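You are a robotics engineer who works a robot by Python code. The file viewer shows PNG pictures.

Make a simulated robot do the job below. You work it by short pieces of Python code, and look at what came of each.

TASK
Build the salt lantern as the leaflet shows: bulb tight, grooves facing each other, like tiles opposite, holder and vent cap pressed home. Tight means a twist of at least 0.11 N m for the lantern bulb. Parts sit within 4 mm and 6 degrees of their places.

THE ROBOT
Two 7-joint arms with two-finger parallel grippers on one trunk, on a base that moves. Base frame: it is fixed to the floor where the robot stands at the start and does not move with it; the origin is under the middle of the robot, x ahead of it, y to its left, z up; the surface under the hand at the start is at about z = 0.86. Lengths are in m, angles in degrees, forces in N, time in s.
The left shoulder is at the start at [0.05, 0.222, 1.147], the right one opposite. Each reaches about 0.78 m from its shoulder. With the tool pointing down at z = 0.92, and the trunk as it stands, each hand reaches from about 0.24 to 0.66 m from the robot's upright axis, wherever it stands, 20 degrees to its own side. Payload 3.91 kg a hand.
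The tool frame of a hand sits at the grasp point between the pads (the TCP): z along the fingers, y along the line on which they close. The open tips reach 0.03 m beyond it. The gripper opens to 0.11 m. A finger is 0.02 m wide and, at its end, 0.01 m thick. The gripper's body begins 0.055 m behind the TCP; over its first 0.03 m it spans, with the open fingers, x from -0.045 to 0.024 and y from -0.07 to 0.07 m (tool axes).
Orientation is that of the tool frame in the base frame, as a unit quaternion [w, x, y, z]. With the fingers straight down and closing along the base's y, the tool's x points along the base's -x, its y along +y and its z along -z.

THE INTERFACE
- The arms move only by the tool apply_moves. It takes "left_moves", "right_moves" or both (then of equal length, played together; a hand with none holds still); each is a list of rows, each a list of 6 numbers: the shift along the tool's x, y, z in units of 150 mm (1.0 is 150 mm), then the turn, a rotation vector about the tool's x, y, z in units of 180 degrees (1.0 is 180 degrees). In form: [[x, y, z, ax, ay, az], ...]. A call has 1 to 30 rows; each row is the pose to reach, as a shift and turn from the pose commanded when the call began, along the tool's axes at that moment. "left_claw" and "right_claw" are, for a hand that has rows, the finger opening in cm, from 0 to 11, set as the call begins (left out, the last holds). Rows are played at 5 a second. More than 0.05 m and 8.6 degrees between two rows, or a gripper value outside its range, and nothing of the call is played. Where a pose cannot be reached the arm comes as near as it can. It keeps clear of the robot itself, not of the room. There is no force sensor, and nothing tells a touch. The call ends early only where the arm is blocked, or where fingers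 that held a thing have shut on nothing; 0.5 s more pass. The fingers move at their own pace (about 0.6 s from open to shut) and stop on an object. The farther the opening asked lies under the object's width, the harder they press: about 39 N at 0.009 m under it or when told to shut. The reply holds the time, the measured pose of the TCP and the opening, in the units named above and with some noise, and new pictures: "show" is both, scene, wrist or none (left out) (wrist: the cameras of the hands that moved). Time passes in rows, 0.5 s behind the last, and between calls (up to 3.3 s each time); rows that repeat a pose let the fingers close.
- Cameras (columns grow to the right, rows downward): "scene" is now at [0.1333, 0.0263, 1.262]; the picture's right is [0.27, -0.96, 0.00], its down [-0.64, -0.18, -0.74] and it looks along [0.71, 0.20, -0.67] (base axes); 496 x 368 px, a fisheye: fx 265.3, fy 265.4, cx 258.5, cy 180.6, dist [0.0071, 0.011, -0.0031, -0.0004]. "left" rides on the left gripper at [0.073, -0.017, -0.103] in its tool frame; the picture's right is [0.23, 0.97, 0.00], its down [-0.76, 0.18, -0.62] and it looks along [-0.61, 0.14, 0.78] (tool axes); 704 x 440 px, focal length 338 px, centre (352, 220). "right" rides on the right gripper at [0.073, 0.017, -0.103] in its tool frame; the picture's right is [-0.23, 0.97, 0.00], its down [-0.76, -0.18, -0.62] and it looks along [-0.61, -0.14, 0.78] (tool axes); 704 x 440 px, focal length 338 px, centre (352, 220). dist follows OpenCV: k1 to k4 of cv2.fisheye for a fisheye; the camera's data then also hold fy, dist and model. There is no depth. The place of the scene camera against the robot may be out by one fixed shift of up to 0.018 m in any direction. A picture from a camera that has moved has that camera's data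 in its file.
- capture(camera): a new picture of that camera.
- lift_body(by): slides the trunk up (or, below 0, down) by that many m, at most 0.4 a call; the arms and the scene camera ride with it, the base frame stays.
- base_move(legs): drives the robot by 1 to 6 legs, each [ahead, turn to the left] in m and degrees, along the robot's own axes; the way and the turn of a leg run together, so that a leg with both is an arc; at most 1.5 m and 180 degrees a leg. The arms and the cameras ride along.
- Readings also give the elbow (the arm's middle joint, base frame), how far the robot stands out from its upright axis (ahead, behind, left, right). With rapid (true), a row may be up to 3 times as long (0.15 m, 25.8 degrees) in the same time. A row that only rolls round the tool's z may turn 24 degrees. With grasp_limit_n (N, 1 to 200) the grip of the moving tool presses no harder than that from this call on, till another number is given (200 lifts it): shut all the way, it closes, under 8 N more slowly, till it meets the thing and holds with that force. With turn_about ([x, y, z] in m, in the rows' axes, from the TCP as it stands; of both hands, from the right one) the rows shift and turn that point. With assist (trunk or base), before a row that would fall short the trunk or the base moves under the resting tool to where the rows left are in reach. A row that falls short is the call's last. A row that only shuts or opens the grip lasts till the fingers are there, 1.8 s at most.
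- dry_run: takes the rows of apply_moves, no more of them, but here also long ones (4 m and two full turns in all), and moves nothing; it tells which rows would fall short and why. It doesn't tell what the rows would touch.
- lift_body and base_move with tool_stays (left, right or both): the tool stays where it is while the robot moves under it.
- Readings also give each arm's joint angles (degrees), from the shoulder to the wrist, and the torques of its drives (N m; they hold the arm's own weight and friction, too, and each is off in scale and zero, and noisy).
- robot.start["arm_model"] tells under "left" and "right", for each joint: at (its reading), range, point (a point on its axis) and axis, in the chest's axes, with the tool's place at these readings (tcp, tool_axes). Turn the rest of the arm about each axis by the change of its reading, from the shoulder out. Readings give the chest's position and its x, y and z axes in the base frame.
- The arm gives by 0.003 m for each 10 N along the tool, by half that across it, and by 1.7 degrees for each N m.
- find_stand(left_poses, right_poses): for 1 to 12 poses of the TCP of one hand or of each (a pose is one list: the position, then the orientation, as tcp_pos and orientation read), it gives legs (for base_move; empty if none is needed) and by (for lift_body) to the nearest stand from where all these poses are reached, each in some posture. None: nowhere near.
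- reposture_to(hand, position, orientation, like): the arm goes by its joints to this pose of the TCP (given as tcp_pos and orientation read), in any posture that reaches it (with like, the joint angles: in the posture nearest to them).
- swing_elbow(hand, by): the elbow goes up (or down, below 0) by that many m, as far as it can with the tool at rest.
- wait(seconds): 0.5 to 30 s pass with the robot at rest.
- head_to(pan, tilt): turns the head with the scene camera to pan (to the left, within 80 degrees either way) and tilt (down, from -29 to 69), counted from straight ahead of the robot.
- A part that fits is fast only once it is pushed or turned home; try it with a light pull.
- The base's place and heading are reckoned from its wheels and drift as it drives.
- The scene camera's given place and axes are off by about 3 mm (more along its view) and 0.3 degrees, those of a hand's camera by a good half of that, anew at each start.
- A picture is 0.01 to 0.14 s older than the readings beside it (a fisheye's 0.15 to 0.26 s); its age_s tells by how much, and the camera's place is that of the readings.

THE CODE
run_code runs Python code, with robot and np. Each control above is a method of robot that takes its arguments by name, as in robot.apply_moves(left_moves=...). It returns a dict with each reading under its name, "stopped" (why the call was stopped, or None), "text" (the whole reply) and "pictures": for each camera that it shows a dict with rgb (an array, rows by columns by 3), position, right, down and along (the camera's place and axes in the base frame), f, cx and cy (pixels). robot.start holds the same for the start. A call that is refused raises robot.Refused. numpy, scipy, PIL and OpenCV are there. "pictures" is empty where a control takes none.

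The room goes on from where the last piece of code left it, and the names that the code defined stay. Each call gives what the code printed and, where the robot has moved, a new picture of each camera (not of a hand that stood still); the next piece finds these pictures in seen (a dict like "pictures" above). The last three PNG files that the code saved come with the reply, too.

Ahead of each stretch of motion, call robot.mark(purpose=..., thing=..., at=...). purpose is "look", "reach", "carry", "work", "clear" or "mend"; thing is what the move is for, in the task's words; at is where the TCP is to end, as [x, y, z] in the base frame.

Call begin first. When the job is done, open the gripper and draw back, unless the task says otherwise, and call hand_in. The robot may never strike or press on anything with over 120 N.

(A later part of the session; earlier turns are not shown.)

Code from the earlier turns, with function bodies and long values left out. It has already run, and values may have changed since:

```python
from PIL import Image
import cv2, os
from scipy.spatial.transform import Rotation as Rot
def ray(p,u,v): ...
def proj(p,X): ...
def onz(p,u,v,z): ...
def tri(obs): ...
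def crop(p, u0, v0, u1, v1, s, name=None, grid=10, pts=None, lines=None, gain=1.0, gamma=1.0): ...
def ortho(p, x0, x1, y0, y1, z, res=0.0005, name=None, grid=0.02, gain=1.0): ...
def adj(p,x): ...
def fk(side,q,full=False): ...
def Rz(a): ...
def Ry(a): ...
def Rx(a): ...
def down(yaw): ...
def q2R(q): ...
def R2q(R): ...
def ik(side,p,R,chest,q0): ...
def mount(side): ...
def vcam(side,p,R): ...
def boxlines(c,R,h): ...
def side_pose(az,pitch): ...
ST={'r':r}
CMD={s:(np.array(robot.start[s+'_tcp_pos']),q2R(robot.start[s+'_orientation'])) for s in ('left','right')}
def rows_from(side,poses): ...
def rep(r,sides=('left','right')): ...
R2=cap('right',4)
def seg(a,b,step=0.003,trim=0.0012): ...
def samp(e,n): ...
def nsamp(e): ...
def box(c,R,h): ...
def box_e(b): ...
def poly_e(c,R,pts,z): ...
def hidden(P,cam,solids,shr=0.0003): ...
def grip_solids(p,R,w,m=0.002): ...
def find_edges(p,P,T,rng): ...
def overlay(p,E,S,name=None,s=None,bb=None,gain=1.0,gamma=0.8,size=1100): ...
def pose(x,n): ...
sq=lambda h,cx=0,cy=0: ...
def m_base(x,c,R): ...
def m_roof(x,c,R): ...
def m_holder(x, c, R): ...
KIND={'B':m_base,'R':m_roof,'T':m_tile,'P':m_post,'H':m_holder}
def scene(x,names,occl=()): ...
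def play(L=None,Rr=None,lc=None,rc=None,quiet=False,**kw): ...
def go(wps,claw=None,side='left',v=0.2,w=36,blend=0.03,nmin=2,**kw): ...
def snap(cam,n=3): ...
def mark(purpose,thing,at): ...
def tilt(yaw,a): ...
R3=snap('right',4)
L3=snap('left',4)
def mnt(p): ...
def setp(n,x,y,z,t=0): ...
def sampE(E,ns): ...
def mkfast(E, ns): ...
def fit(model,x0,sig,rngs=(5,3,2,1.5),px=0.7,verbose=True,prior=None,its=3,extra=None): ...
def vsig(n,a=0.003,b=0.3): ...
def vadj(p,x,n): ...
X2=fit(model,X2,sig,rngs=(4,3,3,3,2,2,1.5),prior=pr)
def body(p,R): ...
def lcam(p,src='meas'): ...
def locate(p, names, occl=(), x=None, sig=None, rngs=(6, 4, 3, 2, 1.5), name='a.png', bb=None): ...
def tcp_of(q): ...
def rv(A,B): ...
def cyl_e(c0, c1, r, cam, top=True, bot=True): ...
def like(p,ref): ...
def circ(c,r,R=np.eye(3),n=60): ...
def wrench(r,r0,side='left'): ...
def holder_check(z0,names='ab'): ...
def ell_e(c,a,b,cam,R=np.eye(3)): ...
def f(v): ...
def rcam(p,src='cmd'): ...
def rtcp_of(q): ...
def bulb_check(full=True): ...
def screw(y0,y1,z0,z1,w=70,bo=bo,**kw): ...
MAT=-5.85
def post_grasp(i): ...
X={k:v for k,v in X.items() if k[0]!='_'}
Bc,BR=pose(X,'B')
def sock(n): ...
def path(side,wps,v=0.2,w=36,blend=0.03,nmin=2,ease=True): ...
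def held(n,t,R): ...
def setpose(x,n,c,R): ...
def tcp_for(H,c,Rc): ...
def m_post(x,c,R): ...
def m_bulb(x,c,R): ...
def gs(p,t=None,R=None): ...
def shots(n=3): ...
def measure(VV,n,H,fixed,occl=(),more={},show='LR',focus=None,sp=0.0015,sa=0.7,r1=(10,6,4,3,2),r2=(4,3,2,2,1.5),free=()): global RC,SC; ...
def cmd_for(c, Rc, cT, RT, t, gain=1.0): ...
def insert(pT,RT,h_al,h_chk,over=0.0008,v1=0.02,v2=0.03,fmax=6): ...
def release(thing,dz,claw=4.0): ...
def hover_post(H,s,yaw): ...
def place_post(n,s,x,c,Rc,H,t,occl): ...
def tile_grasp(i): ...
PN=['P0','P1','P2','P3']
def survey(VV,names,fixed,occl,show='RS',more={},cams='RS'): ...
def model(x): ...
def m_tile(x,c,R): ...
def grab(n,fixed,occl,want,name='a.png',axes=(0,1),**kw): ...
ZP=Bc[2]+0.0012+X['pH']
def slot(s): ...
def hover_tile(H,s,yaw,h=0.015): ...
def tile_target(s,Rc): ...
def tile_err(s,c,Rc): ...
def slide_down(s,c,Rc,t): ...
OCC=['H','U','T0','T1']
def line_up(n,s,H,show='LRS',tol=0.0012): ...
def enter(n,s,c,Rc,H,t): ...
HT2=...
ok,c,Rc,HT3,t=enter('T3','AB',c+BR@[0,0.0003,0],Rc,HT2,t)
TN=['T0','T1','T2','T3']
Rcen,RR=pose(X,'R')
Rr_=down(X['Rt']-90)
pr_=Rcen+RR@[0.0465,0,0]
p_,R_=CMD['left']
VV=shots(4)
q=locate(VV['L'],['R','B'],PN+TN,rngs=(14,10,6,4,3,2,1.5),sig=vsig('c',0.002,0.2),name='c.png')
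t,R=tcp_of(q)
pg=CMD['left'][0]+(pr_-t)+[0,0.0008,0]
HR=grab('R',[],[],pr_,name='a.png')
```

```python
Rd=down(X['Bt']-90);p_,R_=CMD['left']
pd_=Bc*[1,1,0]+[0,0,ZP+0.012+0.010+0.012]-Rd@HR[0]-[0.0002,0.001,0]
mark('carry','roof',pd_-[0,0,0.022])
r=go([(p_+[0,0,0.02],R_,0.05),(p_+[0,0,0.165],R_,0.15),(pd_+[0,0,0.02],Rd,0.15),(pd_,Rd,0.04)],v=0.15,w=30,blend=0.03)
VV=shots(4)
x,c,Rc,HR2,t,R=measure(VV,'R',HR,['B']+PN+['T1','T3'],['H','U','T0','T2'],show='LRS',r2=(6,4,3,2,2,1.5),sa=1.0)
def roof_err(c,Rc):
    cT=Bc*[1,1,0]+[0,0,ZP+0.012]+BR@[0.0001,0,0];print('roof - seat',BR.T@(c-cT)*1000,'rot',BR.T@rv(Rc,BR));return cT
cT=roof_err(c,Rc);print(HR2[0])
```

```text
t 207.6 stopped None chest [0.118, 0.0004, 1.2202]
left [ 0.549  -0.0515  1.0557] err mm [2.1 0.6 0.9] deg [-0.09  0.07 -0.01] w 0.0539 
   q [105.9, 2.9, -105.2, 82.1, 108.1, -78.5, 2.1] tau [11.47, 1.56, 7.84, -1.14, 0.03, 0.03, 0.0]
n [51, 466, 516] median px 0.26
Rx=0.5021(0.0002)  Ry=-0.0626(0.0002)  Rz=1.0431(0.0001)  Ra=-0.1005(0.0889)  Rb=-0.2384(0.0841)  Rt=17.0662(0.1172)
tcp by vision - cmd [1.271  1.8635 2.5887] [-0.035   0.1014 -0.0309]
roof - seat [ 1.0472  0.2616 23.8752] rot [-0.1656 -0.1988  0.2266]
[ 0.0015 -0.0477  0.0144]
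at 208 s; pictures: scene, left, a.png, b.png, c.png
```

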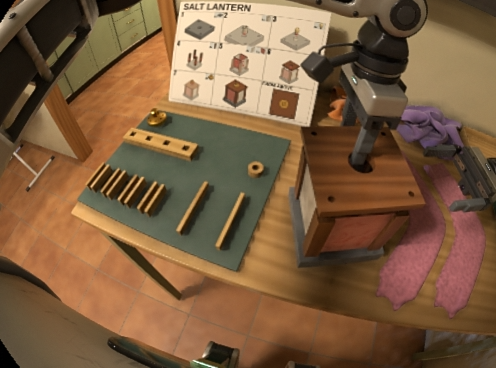

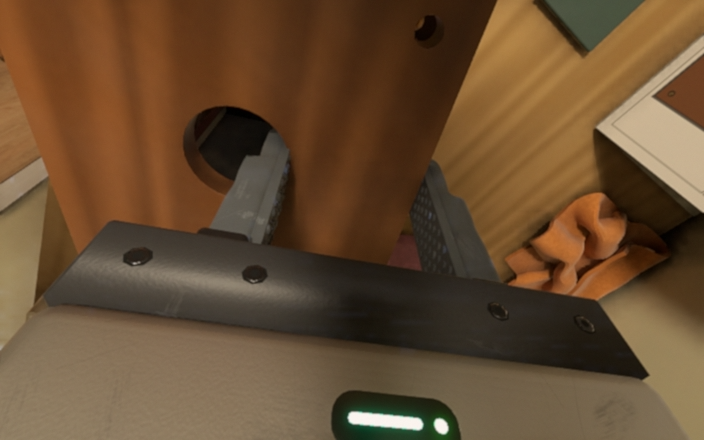

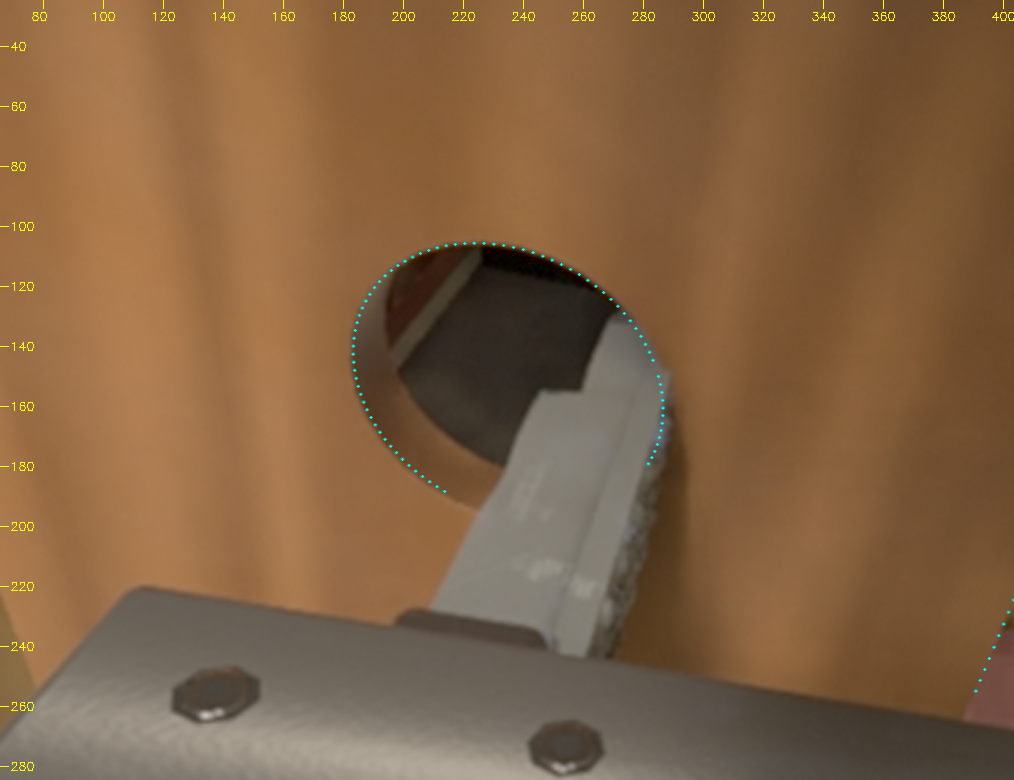

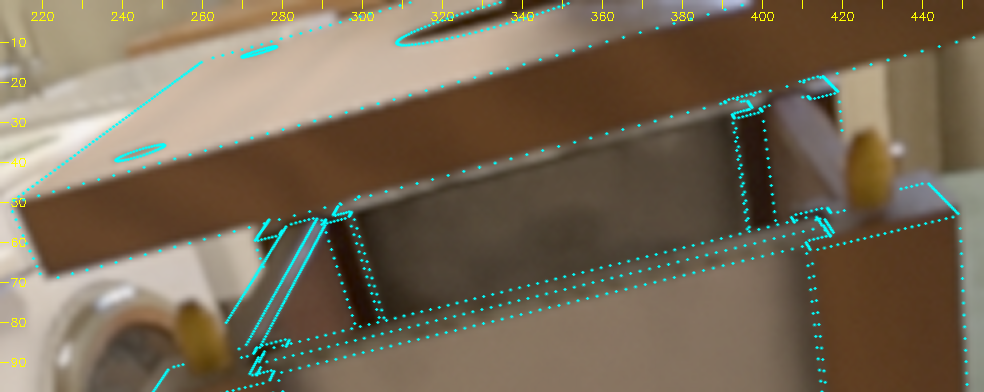

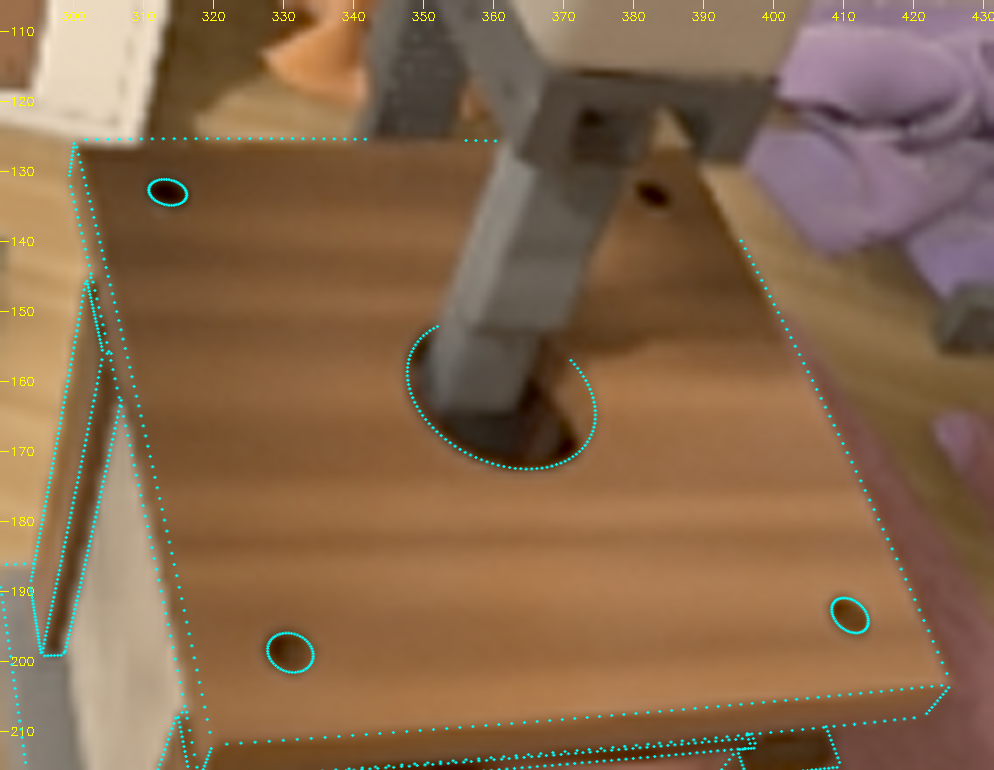

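```python
def roof_meas(VV,H,show='RS'):
    x,c,Rc,H2,t,R=measure(VV,'R',H,['B']+PN,['H','U']+TN,show=show,r1=(2.5,2,1.5),r2=(5,4,3,2,2,1.5),sa=1.0,focus=Bc+[0,0,0.115])
    return x,c,Rc,H2,t,roof_err(c,Rc)
x,c,Rc,HR2,t,cT=roof_meas(VV,HR,'')
assert np.abs(c-cT)[:2].max()<0.003
pT,RT=cmd_for(c,Rc,cT,BR,t,0.6)
r=go([(pT+[0,0,0.0145],RT)],v=0.03)
VV=shots(4);x,c,Rc,HR2,t,cT=roof_meas(VV,HR2)
crop(VV['L'],400,5,460,55,12,'a.png',gamma=0.6)
```

```text
n [53, 361, 457] median px 0.26
Rx=0.5027(0.0002)  Ry=-0.0629(0.0002)  Rz=1.0417(0.0001)  Ra=0.1997(0.0945)  Rb=-0.1301(0.0849)  Rt=17.1882(0.1120)
tcp by vision - cmd [1.9628 1.5556 1.1027] [-0.0329  0.0764  0.0277]
roof - seat [ 1.5214 -0.2037 22.5559] rot [ 0.1529 -0.1828  0.3487]
t 208.6 stopped None chest [0.118, 0.0003, 1.2205]
left [ 0.5459 -0.053   1.0456] err mm [ 0.4 -0.5 -1. ] deg [ 0.03 -0.01  0.2 ] w 0.0539 
   q [105.8, 2.5, -106.8, 82.6, 108.2, -76.7, 2.5] tau [12.19, 2.66, 8.29, -1.01, 0.12, -0.06, -0.02]
n [52, 352, 417] median px 0.25
Rx=0.4999(0.0002)  Ry=-0.0637(0.0002)  Rz=1.0317(0.0002)  Ra=-0.0073(0.0960)  Rb=-0.2424(0.0787)  Rt=17.0013(0.1129)
tcp by vision - cmd [ 0.7919  1.3226 -0.8725] [0.0315 0.1982 0.1641]
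roof - seat [-1.3367 -0.1623 12.5213] rot [-0.0776 -0.2298  0.1617]
at 209 s; pictures: scene, left, b.png, c.png, a.png
```

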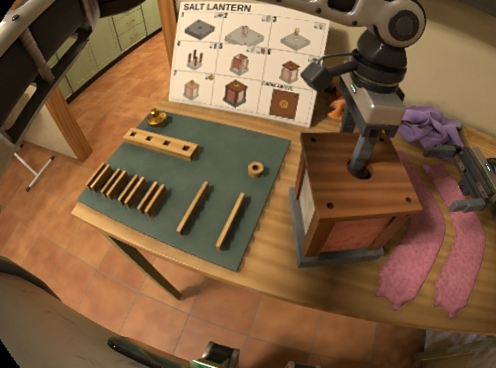

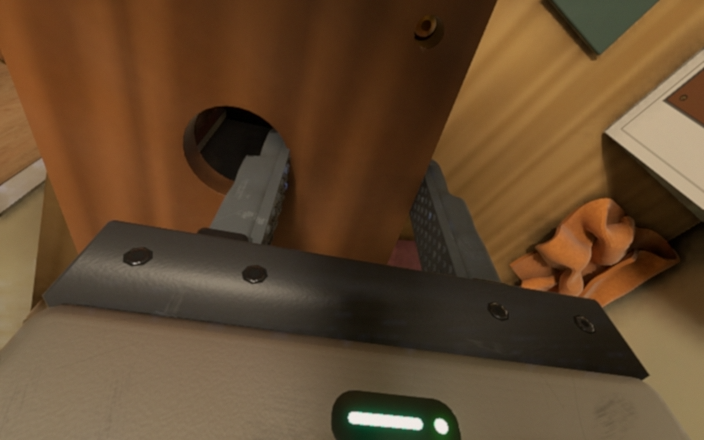

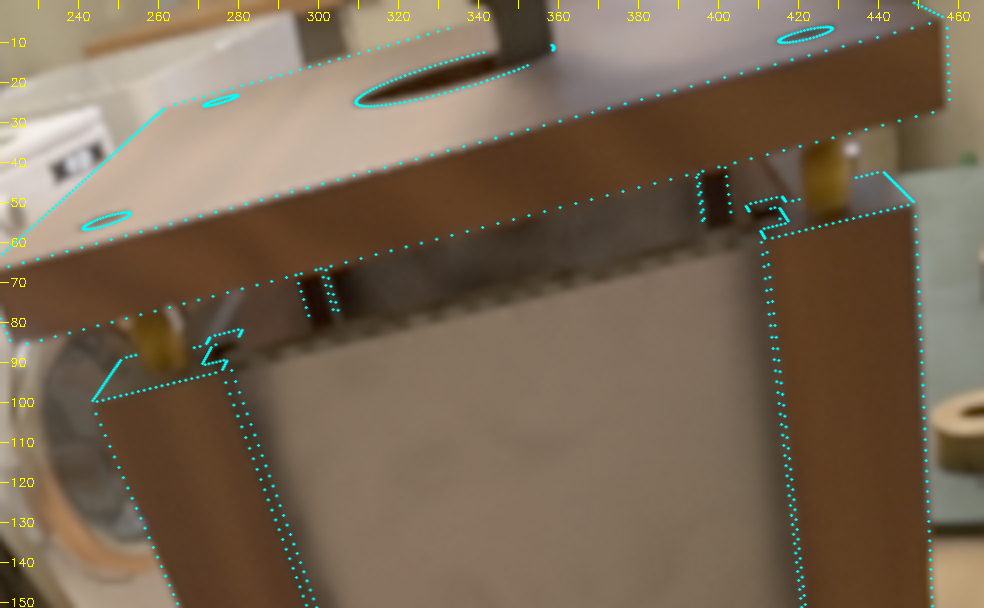

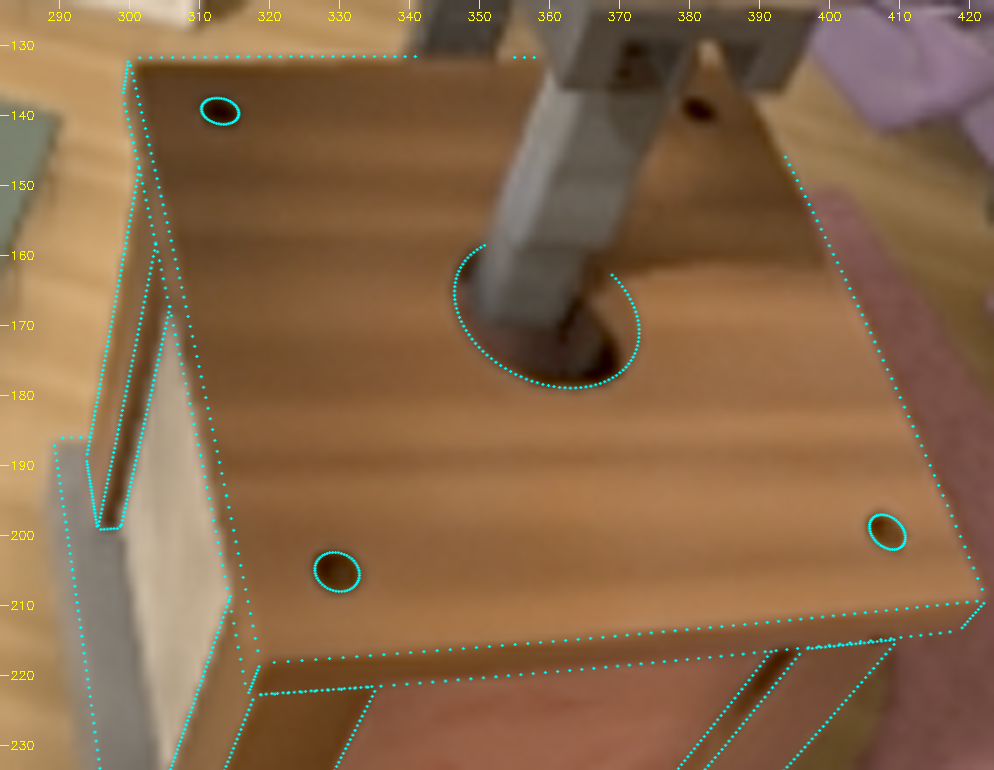

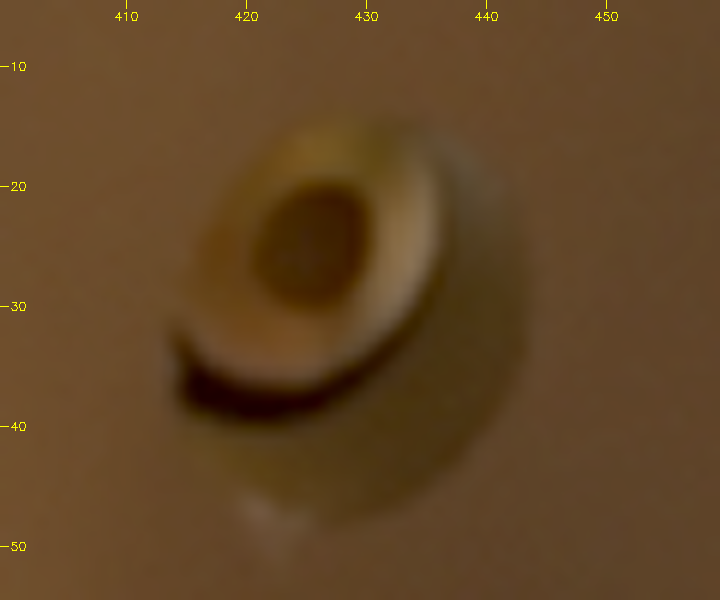

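```python
r0=ST['r']
pT,RT=cmd_for(c,Rc,cT-BR@[0.0002,0,0],BR,t,0.0)
r=play(L=[(pT+[0,0,z],RT) for z in (0.0123,0.0105,0.008,0.005)]);f=wrench(r,r0);print(f)
if f[2]>-6 and not r['stopped']:
    r=go([(pT-[0,0,0.0015],RT)],v=0.02);print(wrench(r,r0))
VV=shots(4);x,c,Rc,HR3,t,cT=roof_meas(VV,HR2)
crop(VV['L'],400,5,460,55,12,'a.png',gamma=0.6)
```

```text
t 209.8 stopped None chest [0.1179, 0.0003, 1.2206]
left [ 0.5466 -0.0507  1.039 ] err mm [ 0.1  1.3 -0.1] deg [ 0.03 -0.01  0.2 ] w 0.0539 
   q [104.9, 2.4, -107.3, 82.2, 107.5, -76.2, 2.3] tau [12.09, 2.27, 7.93, -0.9, 0.02, 0.03, 0.0]
[ 0.2  -0.47 -1.32  0.03 -0.09  0.02]
t 210.7 stopped None chest [0.1178, 0.0004, 1.2206]
left [ 0.5473 -0.052   1.033 ] err mm [0.8 0.  0.4] deg [0.26 0.11 0.2 ] w 0.0539 
   q [104.3, 2.3, -107.5, 82.2, 107.0, -75.9, 2.4] tau [10.34, 1.7, 6.65, -1.19, 0.01, 0.05, -0.03]
[ 1.55 -0.79 -5.72  0.07  0.15 -0.  ]
n [47, 282, 372] median px 0.24
Rx=0.5015(0.0002)  Ry=-0.0629(0.0002)  Rz=1.0186(0.0002)  Ra=0.0130(0.0972)  Rb=-0.0228(0.0893)  Rt=17.0204(0.1142)
tcp by vision - cmd [1.0384 1.3323 0.3445] [0.0917 0.0041 0.0482]
roof - seat [ 0.4526  0.1826 -0.586 ] rot [ 0.0058 -0.0256  0.1809]
at 211 s; pictures: scene, right, left, b.png, c.png, a.png
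```

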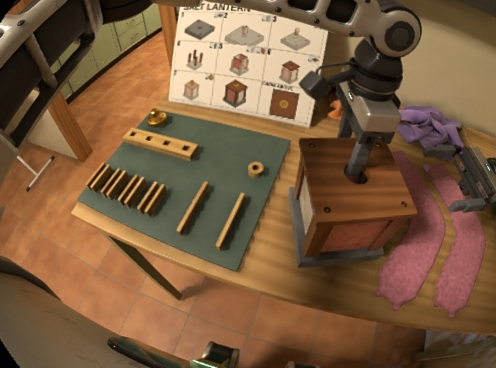

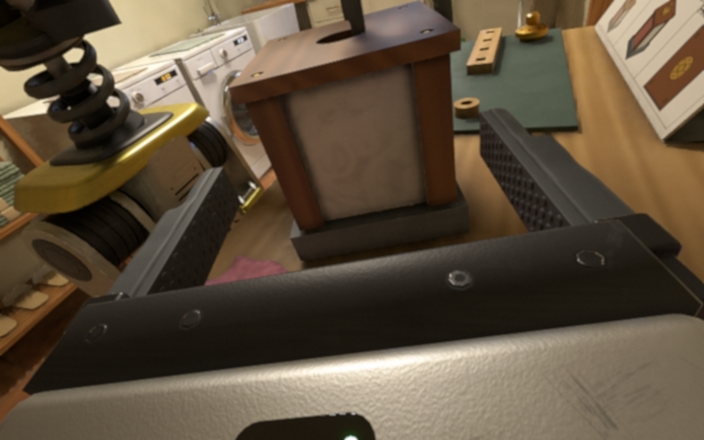

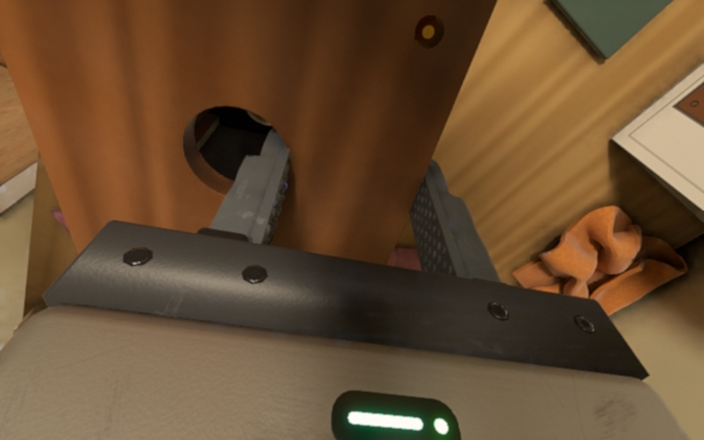

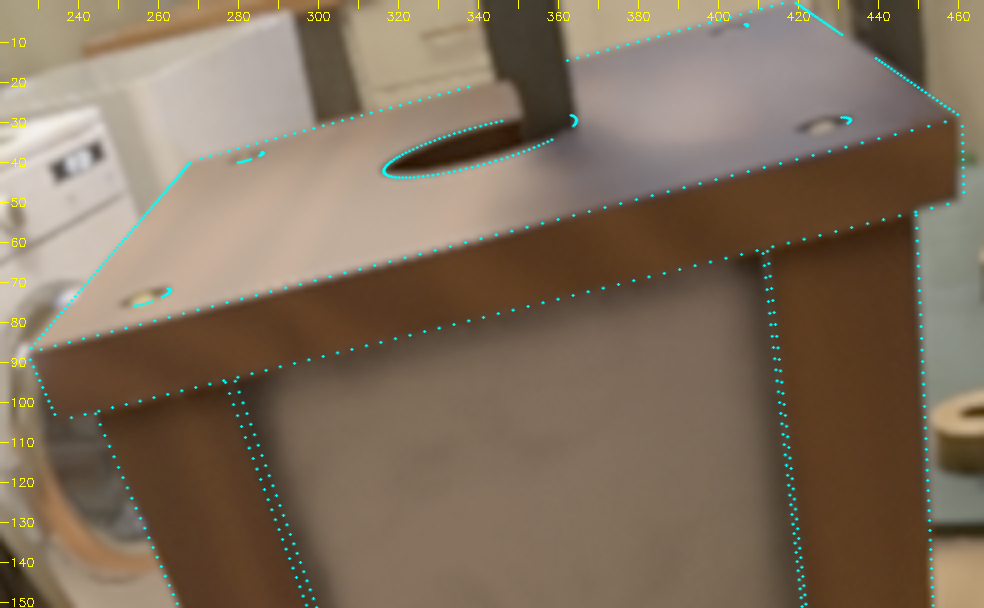

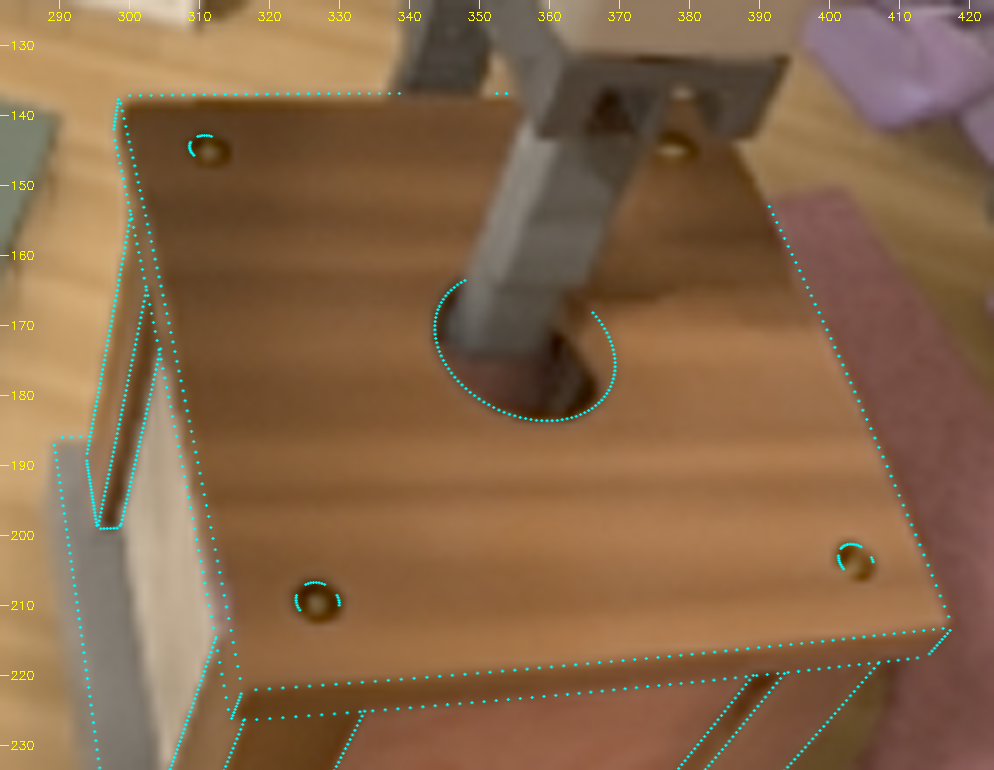

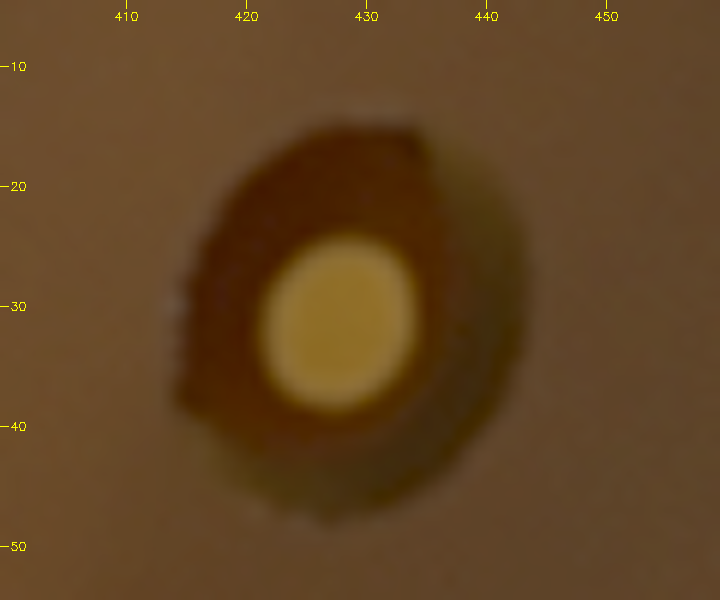

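```python
setpose(X,'R',c,Rc)
RC=vadj(VV['R'],x,'R');SC=vadj(VV['S'],x,'S')
CV={'R':RC,'S':SC,'R3':vadj(R3,X2,'R3'),'R2':vadj(R2,X2,'R2'),'L3':vadj(L3,X2,'L3')}
Image.fromarray(np.hstack([crop(RC,505,0,560,55,10,gamma=0.8),crop(SC,138,98,175,134,15,gamma=0.8)[:550] if False else cv2.resize(crop(SC,138,98,174,134,15,gamma=0.8),(550,550)),crop(R3,495,0,550,55,10,gamma=0.8)])).save('a.png')
print(tri([(RC,534,13),(SC,155.5,108.5),(CV['R3'],523.5,15)]))
print(tri([(RC,531.5,30),(SC,157,116),(CV['R3'],521.5,31)]))
```

```text
(array([0.6944, 0.4037, 0.9107]), [array([-0.2, -0.3]), array([0. , 0.6]), array([ 0.8, -0.6])])
(array([0.6938, 0.4065, 0.8837]), [array([ 0.2, -0.9]), array([0. , 1.2]), array([ 1. , -0.8])])
at 211 s; pictures: a.png
```

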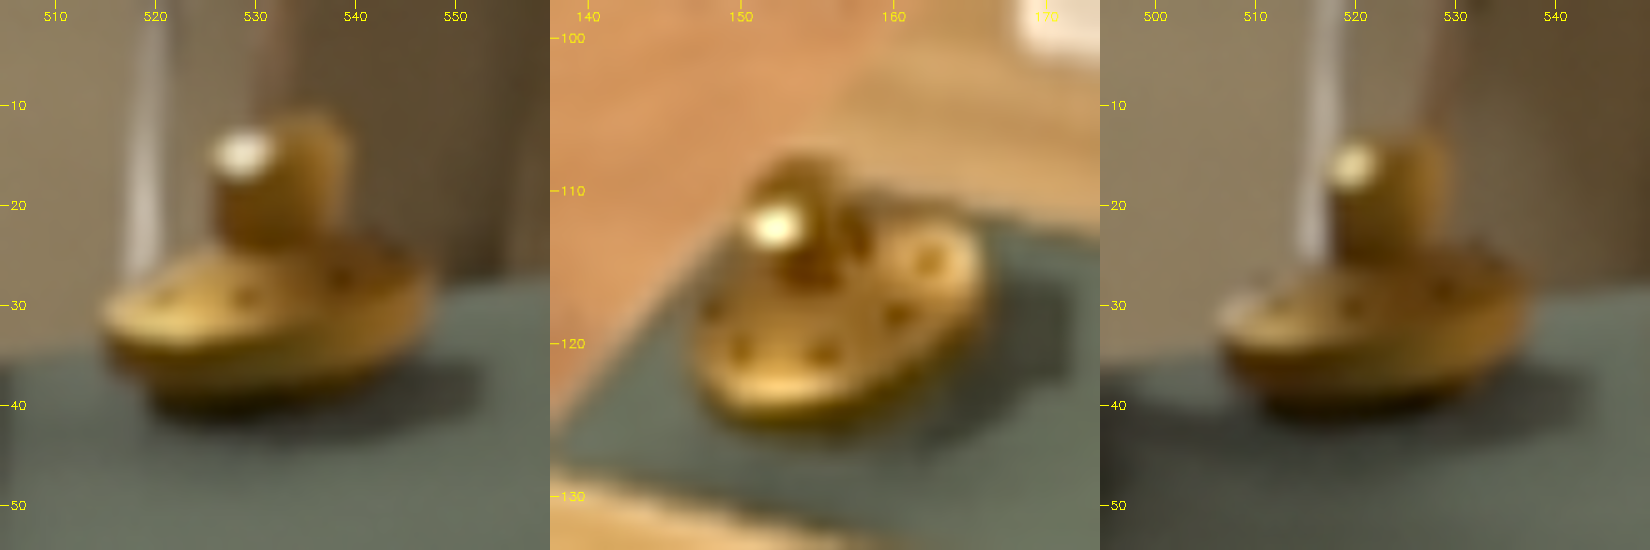

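```python
release('roof',0.001,claw=7.6)
p_,R_=CMD['left'];Rk=down(X['Bt']-90);pk=np.array([0.694,0.405,0.921])
wp=[(p_+[0.02,0.10,0.06],Rk),(pk+[0,0,0.10],Rk),(pk+[0,0,0.03],Rk,0.1)]
go([(p_+[0,0,0.035],R_)],v=0.08,quiet=True)
P_=path('left',wp,v=0.22,w=42,blend=0.03);d=robot.dry_run(left_moves=rows_from('left',P_));print(d['text'])
assert d['text'].startswith('every row is in reach')
mark('reach','vent cap',pk)
r=play(L=P_,lc=4.5)
VV=shots(4)
x=survey(VV,['R'],['B']+PN,['H','U']+TN,show='S')
Lk=lcam(VV['L'],'meas')
crop(Lk,285,70,425,200,8,'a.png',gamma=0.7)
```

```text
every row is in reach
t 216.6 stopped None chest [0.1178, 0.0007, 1.2217]
left [0.6941 0.4045 0.9524] err mm [ 0.1 -0.5  1.4] deg [-0.09  0.07 -0.17] w 0.0449 
   q [88.9, 38.2, -110.8, 41.0, 106.2, -75.4, -72.3] tau [12.71, 0.24, 4.72, -0.93, 0.01, 0.04, -0.06]
R [  0.5   0.1 131.4] [ 0.1 -0.   0.3]
at 217 s; pictures: scene, left, b.png, a.png
```

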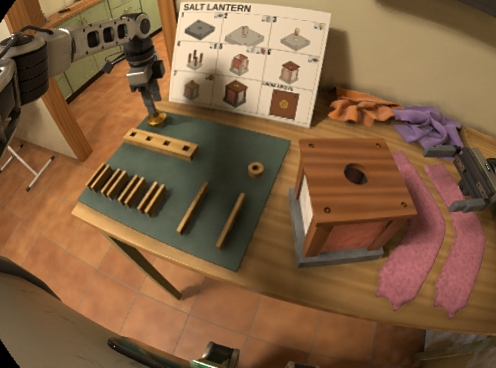

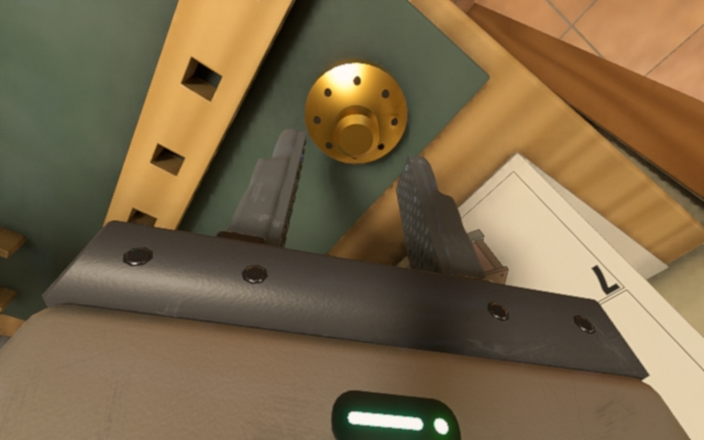

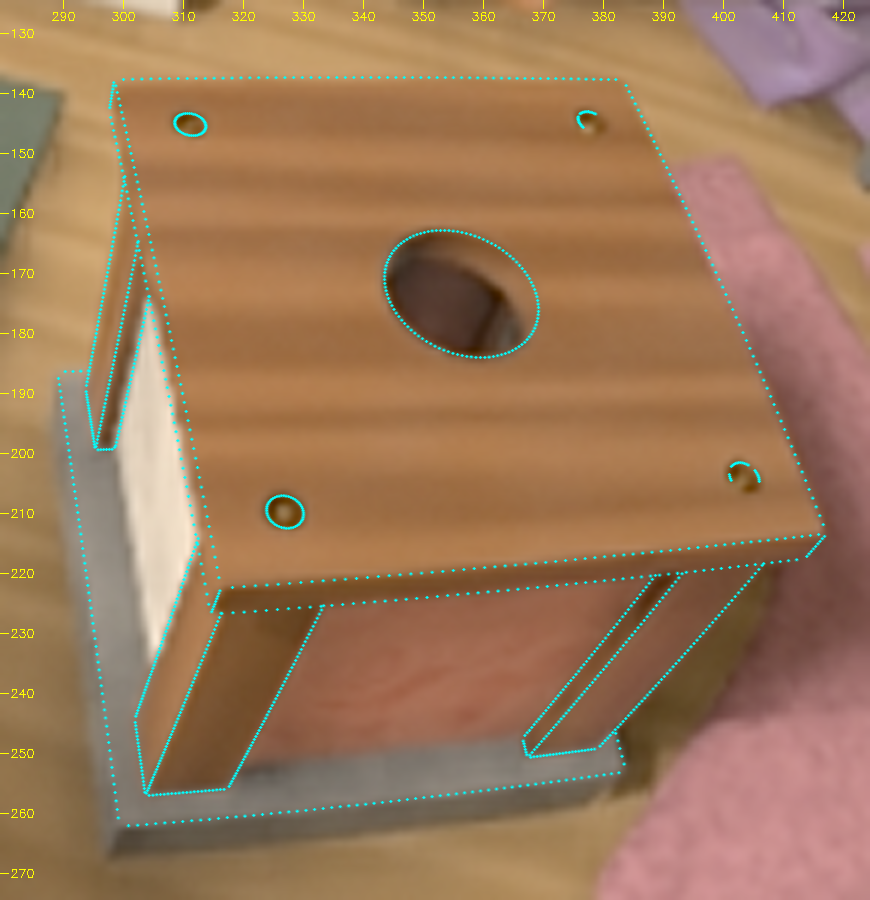

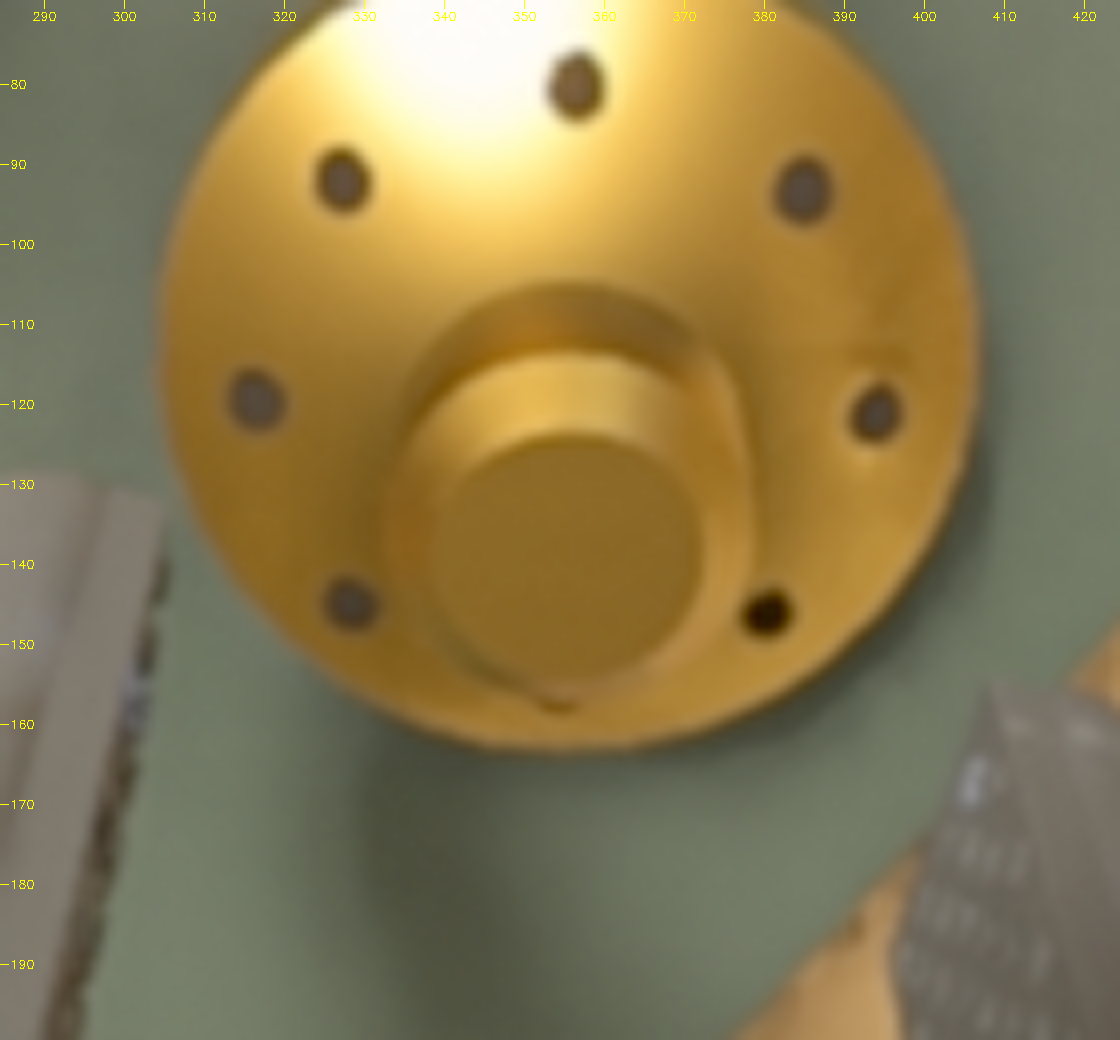

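```python
def disc_s(c,R,r,z0,z1): return [box(c+R[:,2]*(z0+z1)/2,R@Rz(a),[r*0.975,r*0.19,(z1-z0)/2]) for a in np.arange(0,180,22.5)]
def m_cap(x,c,R):
    C=lambda r,h:('c',c+R[:,2]*x[h],R,x[r])
    E=[C('kr0','kh0'),C('kr1','kh1'),C('kr1','kh2'),C('kr3','kh3'),C('kr3','kh4')]
    for a in range(8): E.append(('c',c+R@Rz(45*a)@np.array([x['kr5'],0,x['kh5']]),R,0.0019))
    return E,disc_s(c,R,x['kr1'],x['kh2'],x['kh1'])+disc_s(c,R,x['kr0'],x['kh1'],x['kh0'])+disc_s(c,R,x['kr3'],x['kh4'],x['kh3'])+disc_s(c,R,0.0175,x['kh3'],x['kh5']+0.0005)+disc_s(c,R,0.0195,0,x['kh4'])
KIND['K']=m_cap
def m_rack(x,c,R): return sum([poly_e(pose(X2,n)[0]*[1,1,0]+[0,0,c[2]],R,sq(0.007),0) for n in PN],[]),[]
KIND['Q']=m_rack;setp('Q',0,0,0.884,MAT)
X.update(kr0=0.008,kh0=0.044,kr1=0.011,kh1=0.040,kh2=0.023,kr3=0.027,kh3=0.017,kh4=0.011,kr5=0.02,kh5=0.020)
pa_=onz(Lk,355.3,139,0.9105);pb_=onz(Lk,356.5,80.3,0.8865);print(pa_,pb_)
setp('K',pa_[0],pa_[1],0.8665,np.degrees(np.arctan2(*(pb_-pa_)[1::-1])))
KV={'L':Lk,'R':RC,'S':SC,'Q':CV['R2'],'W':CV['R3']}
def model(x):
    E,S=scene(x,['K','Q']);E2=E[:5]
    return [(vadj(p,x,k),E if k in 'L' else (E[:13] if k=='Q' else E2),S+(gs(p) if k=='L' else [])+(scene({**X,**{a:b for a,b in X2.items() if a[0]=='P'}},[],PN)[1] if k=='Q' else [])) for k,p in KV.items()]
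sg={k:0.0012 for k in X if k[0]=='k'};sg.update(Kx=.002,Ky=.002,Kt=3,**vsig('L',0.0012,0.15))
x=fit(model,X,sg,rngs=(5,4,3,2,2,1.5))
M=model(x);overlay(*M[0],'a.png',size=700);Image.fromarray(np.hstack([overlay(*M[1],bb=[505,0,560,55],s=10),overlay(*M[2],bb=[130,90,185,145],s=10),overlay(*M[3],bb=[649,60,704,115],s=10)])).save('b.png')
t,R=tcp_of(M[0][0]);print('tcp by vision - cmd',(t-CMD['left'][0])*1000,rv(R,CMD['left'][1]),(t-pose(x,'K')[0])*1000)
```

```text
[0.6918 0.4106 0.9105] [0.6827 0.4278 0.8865]
n [302, 123, 142, 100, 119] median px 0.28
kr0=0.0078(0.0001)  kh0=0.0435(0.0002)  kr1=0.0109(0.0001)  kh1=0.0401(0.0002)  kh2=0.0262(0.0003)  kr3=0.0270(0.0001)  kh3=0.0172(0.0002)  kh4=0.0170(0.0002)  kr5=0.0201(0.0001)  kh5=0.0212(0.0002)  Kx=0.6936(0.0001)  Ky=0.4108(0.0002)  Kt=118.5784(0.1822)
tcp by vision - cmd [ 1.7078 -0.3366  0.5574] [-0.1255  0.0973  0.0103] [ 2.0929 -6.0899 85.0574]
at 217 s; pictures: a.png, b.png
```

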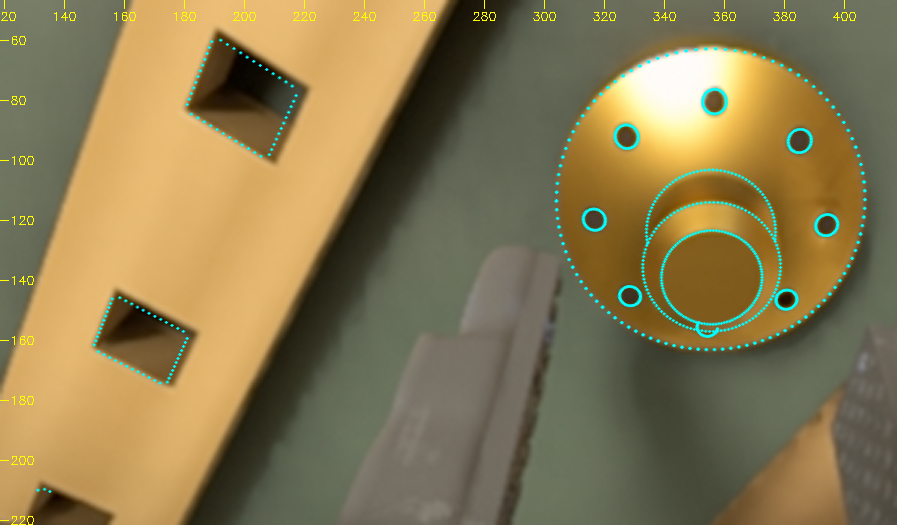

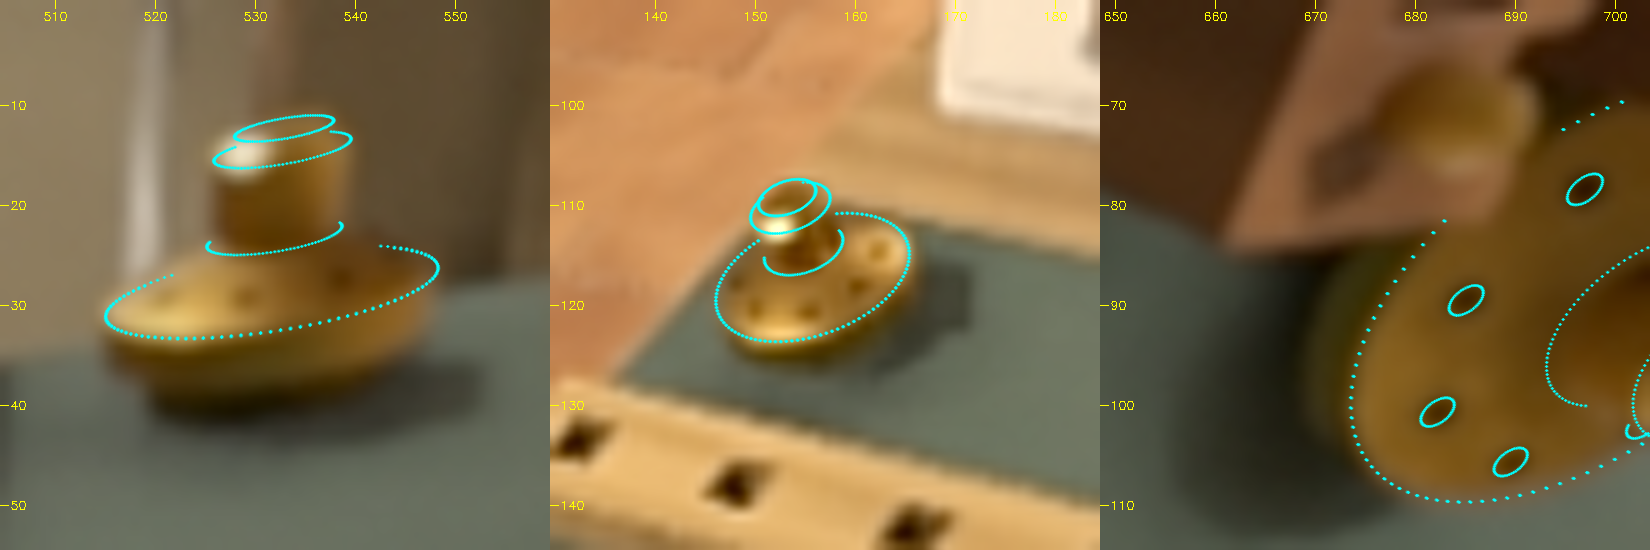

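```python
X.update({k:v for k,v in x.items() if k[0] in 'kK'});X['kh4']=0.0108;X['kh2']=0.0255
want=pose(X,'K')[0]*[1,1,0]+[0,0,0.9238]
pg=CMD['left'][0]+(want-t)
r=go([(pg+[0,0,0.018],Rk),(pg,Rk)],v=0.05,blend=0.003,claw=3.6,quiet=True)
HK=grab('K',[],[],want,name='a.png',axes=(0,1,2))
print(ST['r']['left_grip_width'])
```

```text
cam corr mm/deg [ 1.4599 -1.4848 -0.3681  0.0425  0.0473 -0.0562]
before: tcp by vision - cmd [ 2.3005 -0.4567  0.2332] [-0.2146  0.0641 -0.0933] trim [ 0.2847 -0.5336 -0.324 ]
t 218.5 stopped None chest [0.1177, 0.0006, 1.2217]
left [0.6928 0.4119 0.9239] err mm [0.9 0.8 0.7] deg [-0.16 -0.02 -0.17] w 0.0206 
   q [84.9, 37.0, -109.6, 37.4, 106.1, -73.1, -74.6] tau [12.86, 1.17, 4.27, -0.83, 0.03, -0.03, -0.06]
cam corr mm/deg [ 0.6826 -1.6455 -0.2689  0.0435  0.0426  0.0024]
held [0.0004 0.0002 0.0571]
0.0206
at 219 s; pictures: scene, left, a.png
```

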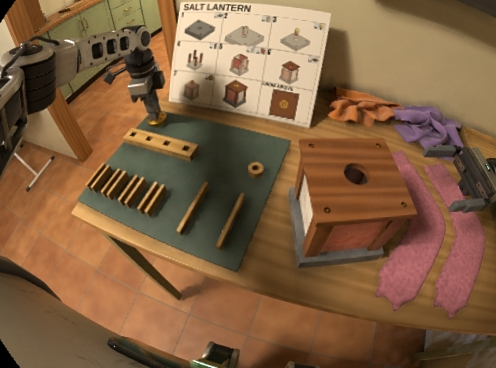

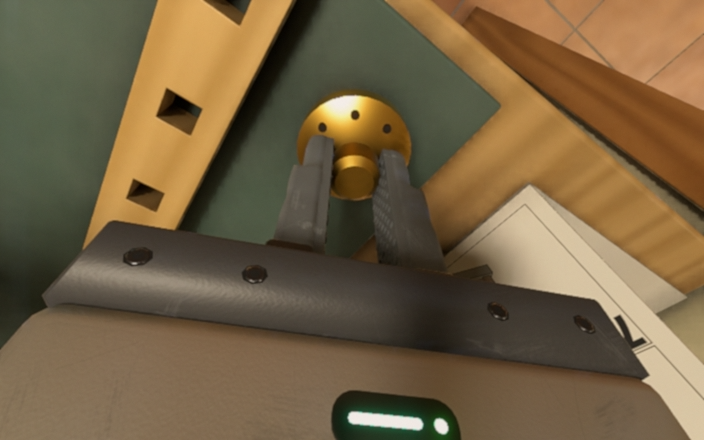

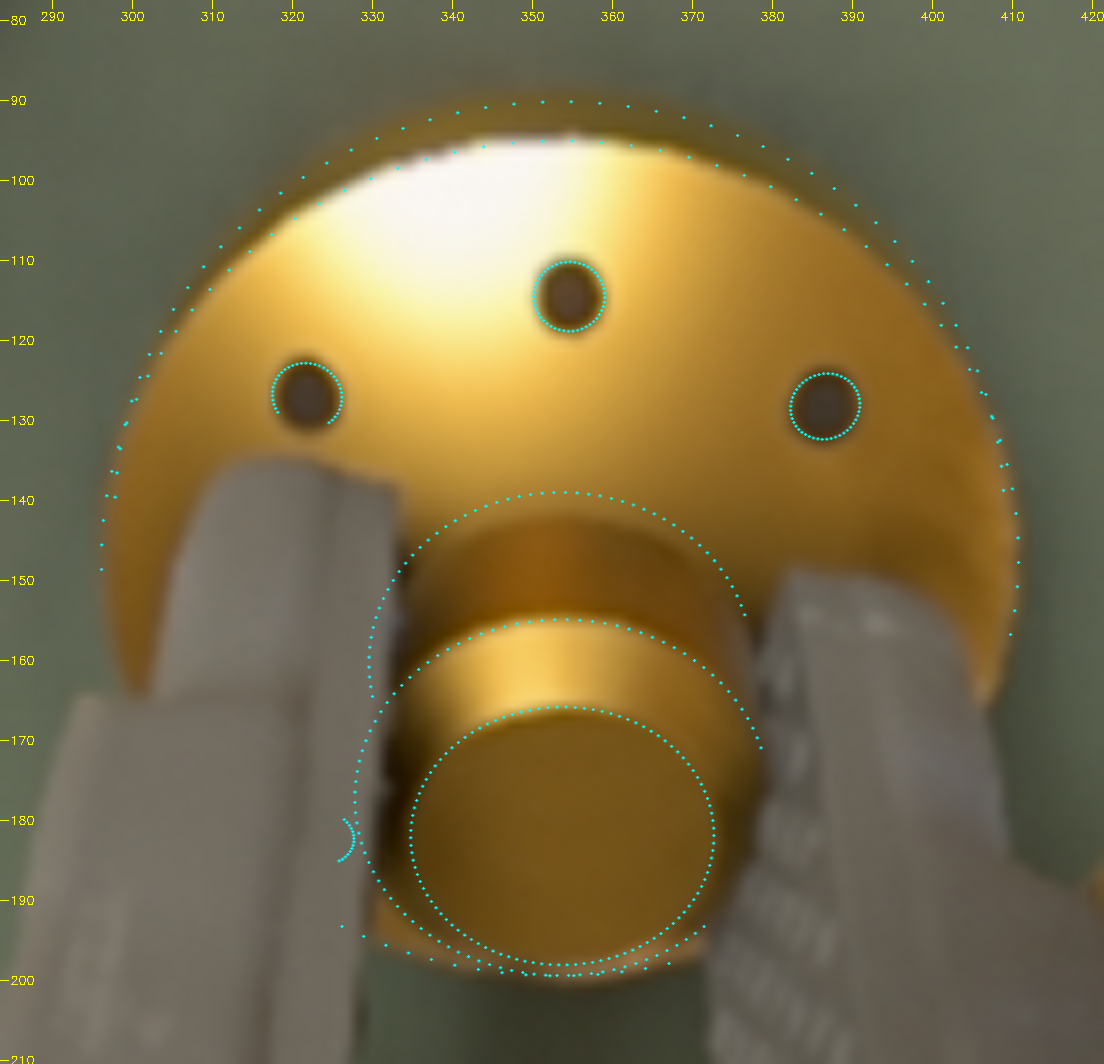

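```python
Kc=pose(X,'R')[0]*[1,1,0]+[0,0,1.0189];p_,R_=CMD['left']
pd_=Kc+[0,0,0.005]-Rk@HK[0]-[0.0006,0.001,0]
mark('carry','vent cap',pd_-[0,0,0.015])
r=go([(p_+[0,0,0.05],Rk,0.1),(np.array([0.57,0.12,pd_[2]+0.03]),Rk),(pd_+[0,0,0.025],Rk,0.16),(pd_,Rk,0.04)],v=0.2,blend=0.03)
def m_cap2(x,c,R):
    E,S=m_cap(x,c,R);return E[:2]+E[3:]+[('c',c+R[:,2]*x['kh6'],R,x['kr6'])],S
KIND['K']=m_cap2;X.update(kh6=0.0015,kr6=0.0198,kh4=0.0102)
def cap_meas(H,show='LRS',more={}):
    VV=shots(4);VV['L']=lcam(VV['L'],'meas');VV['L']['cmd']=VV['L']['meas']
    for k in 'RS': VV[k]['cmd']=VV[k]['meas']
    x,c,Rc,H2,t,R=measure(VV,'K',H,['B','R']+PN,['H','U']+TN,show=show,r1=(5,3,2,1.5),r2=(3,2,2,1.5),sp=0.001,sa=0.5,more=more)
    print('plug - hole',(c-Kc)*1000,'tilt',np.degrees(Rc[:2,2]),'in hand',H2[0]*1000,'tcp - cmd',(t-CMD['left'][0])*1000)
    return x,c,Rc,H2,t,VV
x,c,Rc,HK2,t,VV=cap_meas(HK)
```

```text
t 223.4 stopped None chest [0.1177, 0.0006, 1.2213]
left [ 0.5016 -0.0646  1.0805] err mm [ 0.7 -0.2 -0.5] deg [-0.25  0.04 -0.17] w 0.0206 
   q [110.5, 2.5, -103.1, 90.4, 110.9, -78.3, 10.1] tau [10.49, 2.32, 7.49, -1.02, 0.02, 0.02, -0.02]
n [192, 348, 493] median px 0.24
Kx=0.5013(0.0001)  Ky=-0.0627(0.0002)  Kz=1.0240(0.0001)  Ka=0.0847(0.2040)  Kb=0.3092(0.2222)  Kt=118.4938(0.2414)
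tcp by vision - cmd [-0.1584  1.4446  0.442 ] [0.1476 0.0574 0.1164]
plug - hole [-0.2549  0.1291  5.1064] tilt [ 0.3092 -0.0847] in hand [ 0.5169  0.09   56.9349] tcp - cmd [ 0.5647  1.1988 -0.0315]
at 223 s; pictures: scene, left, a.png, b.png, c.png
```

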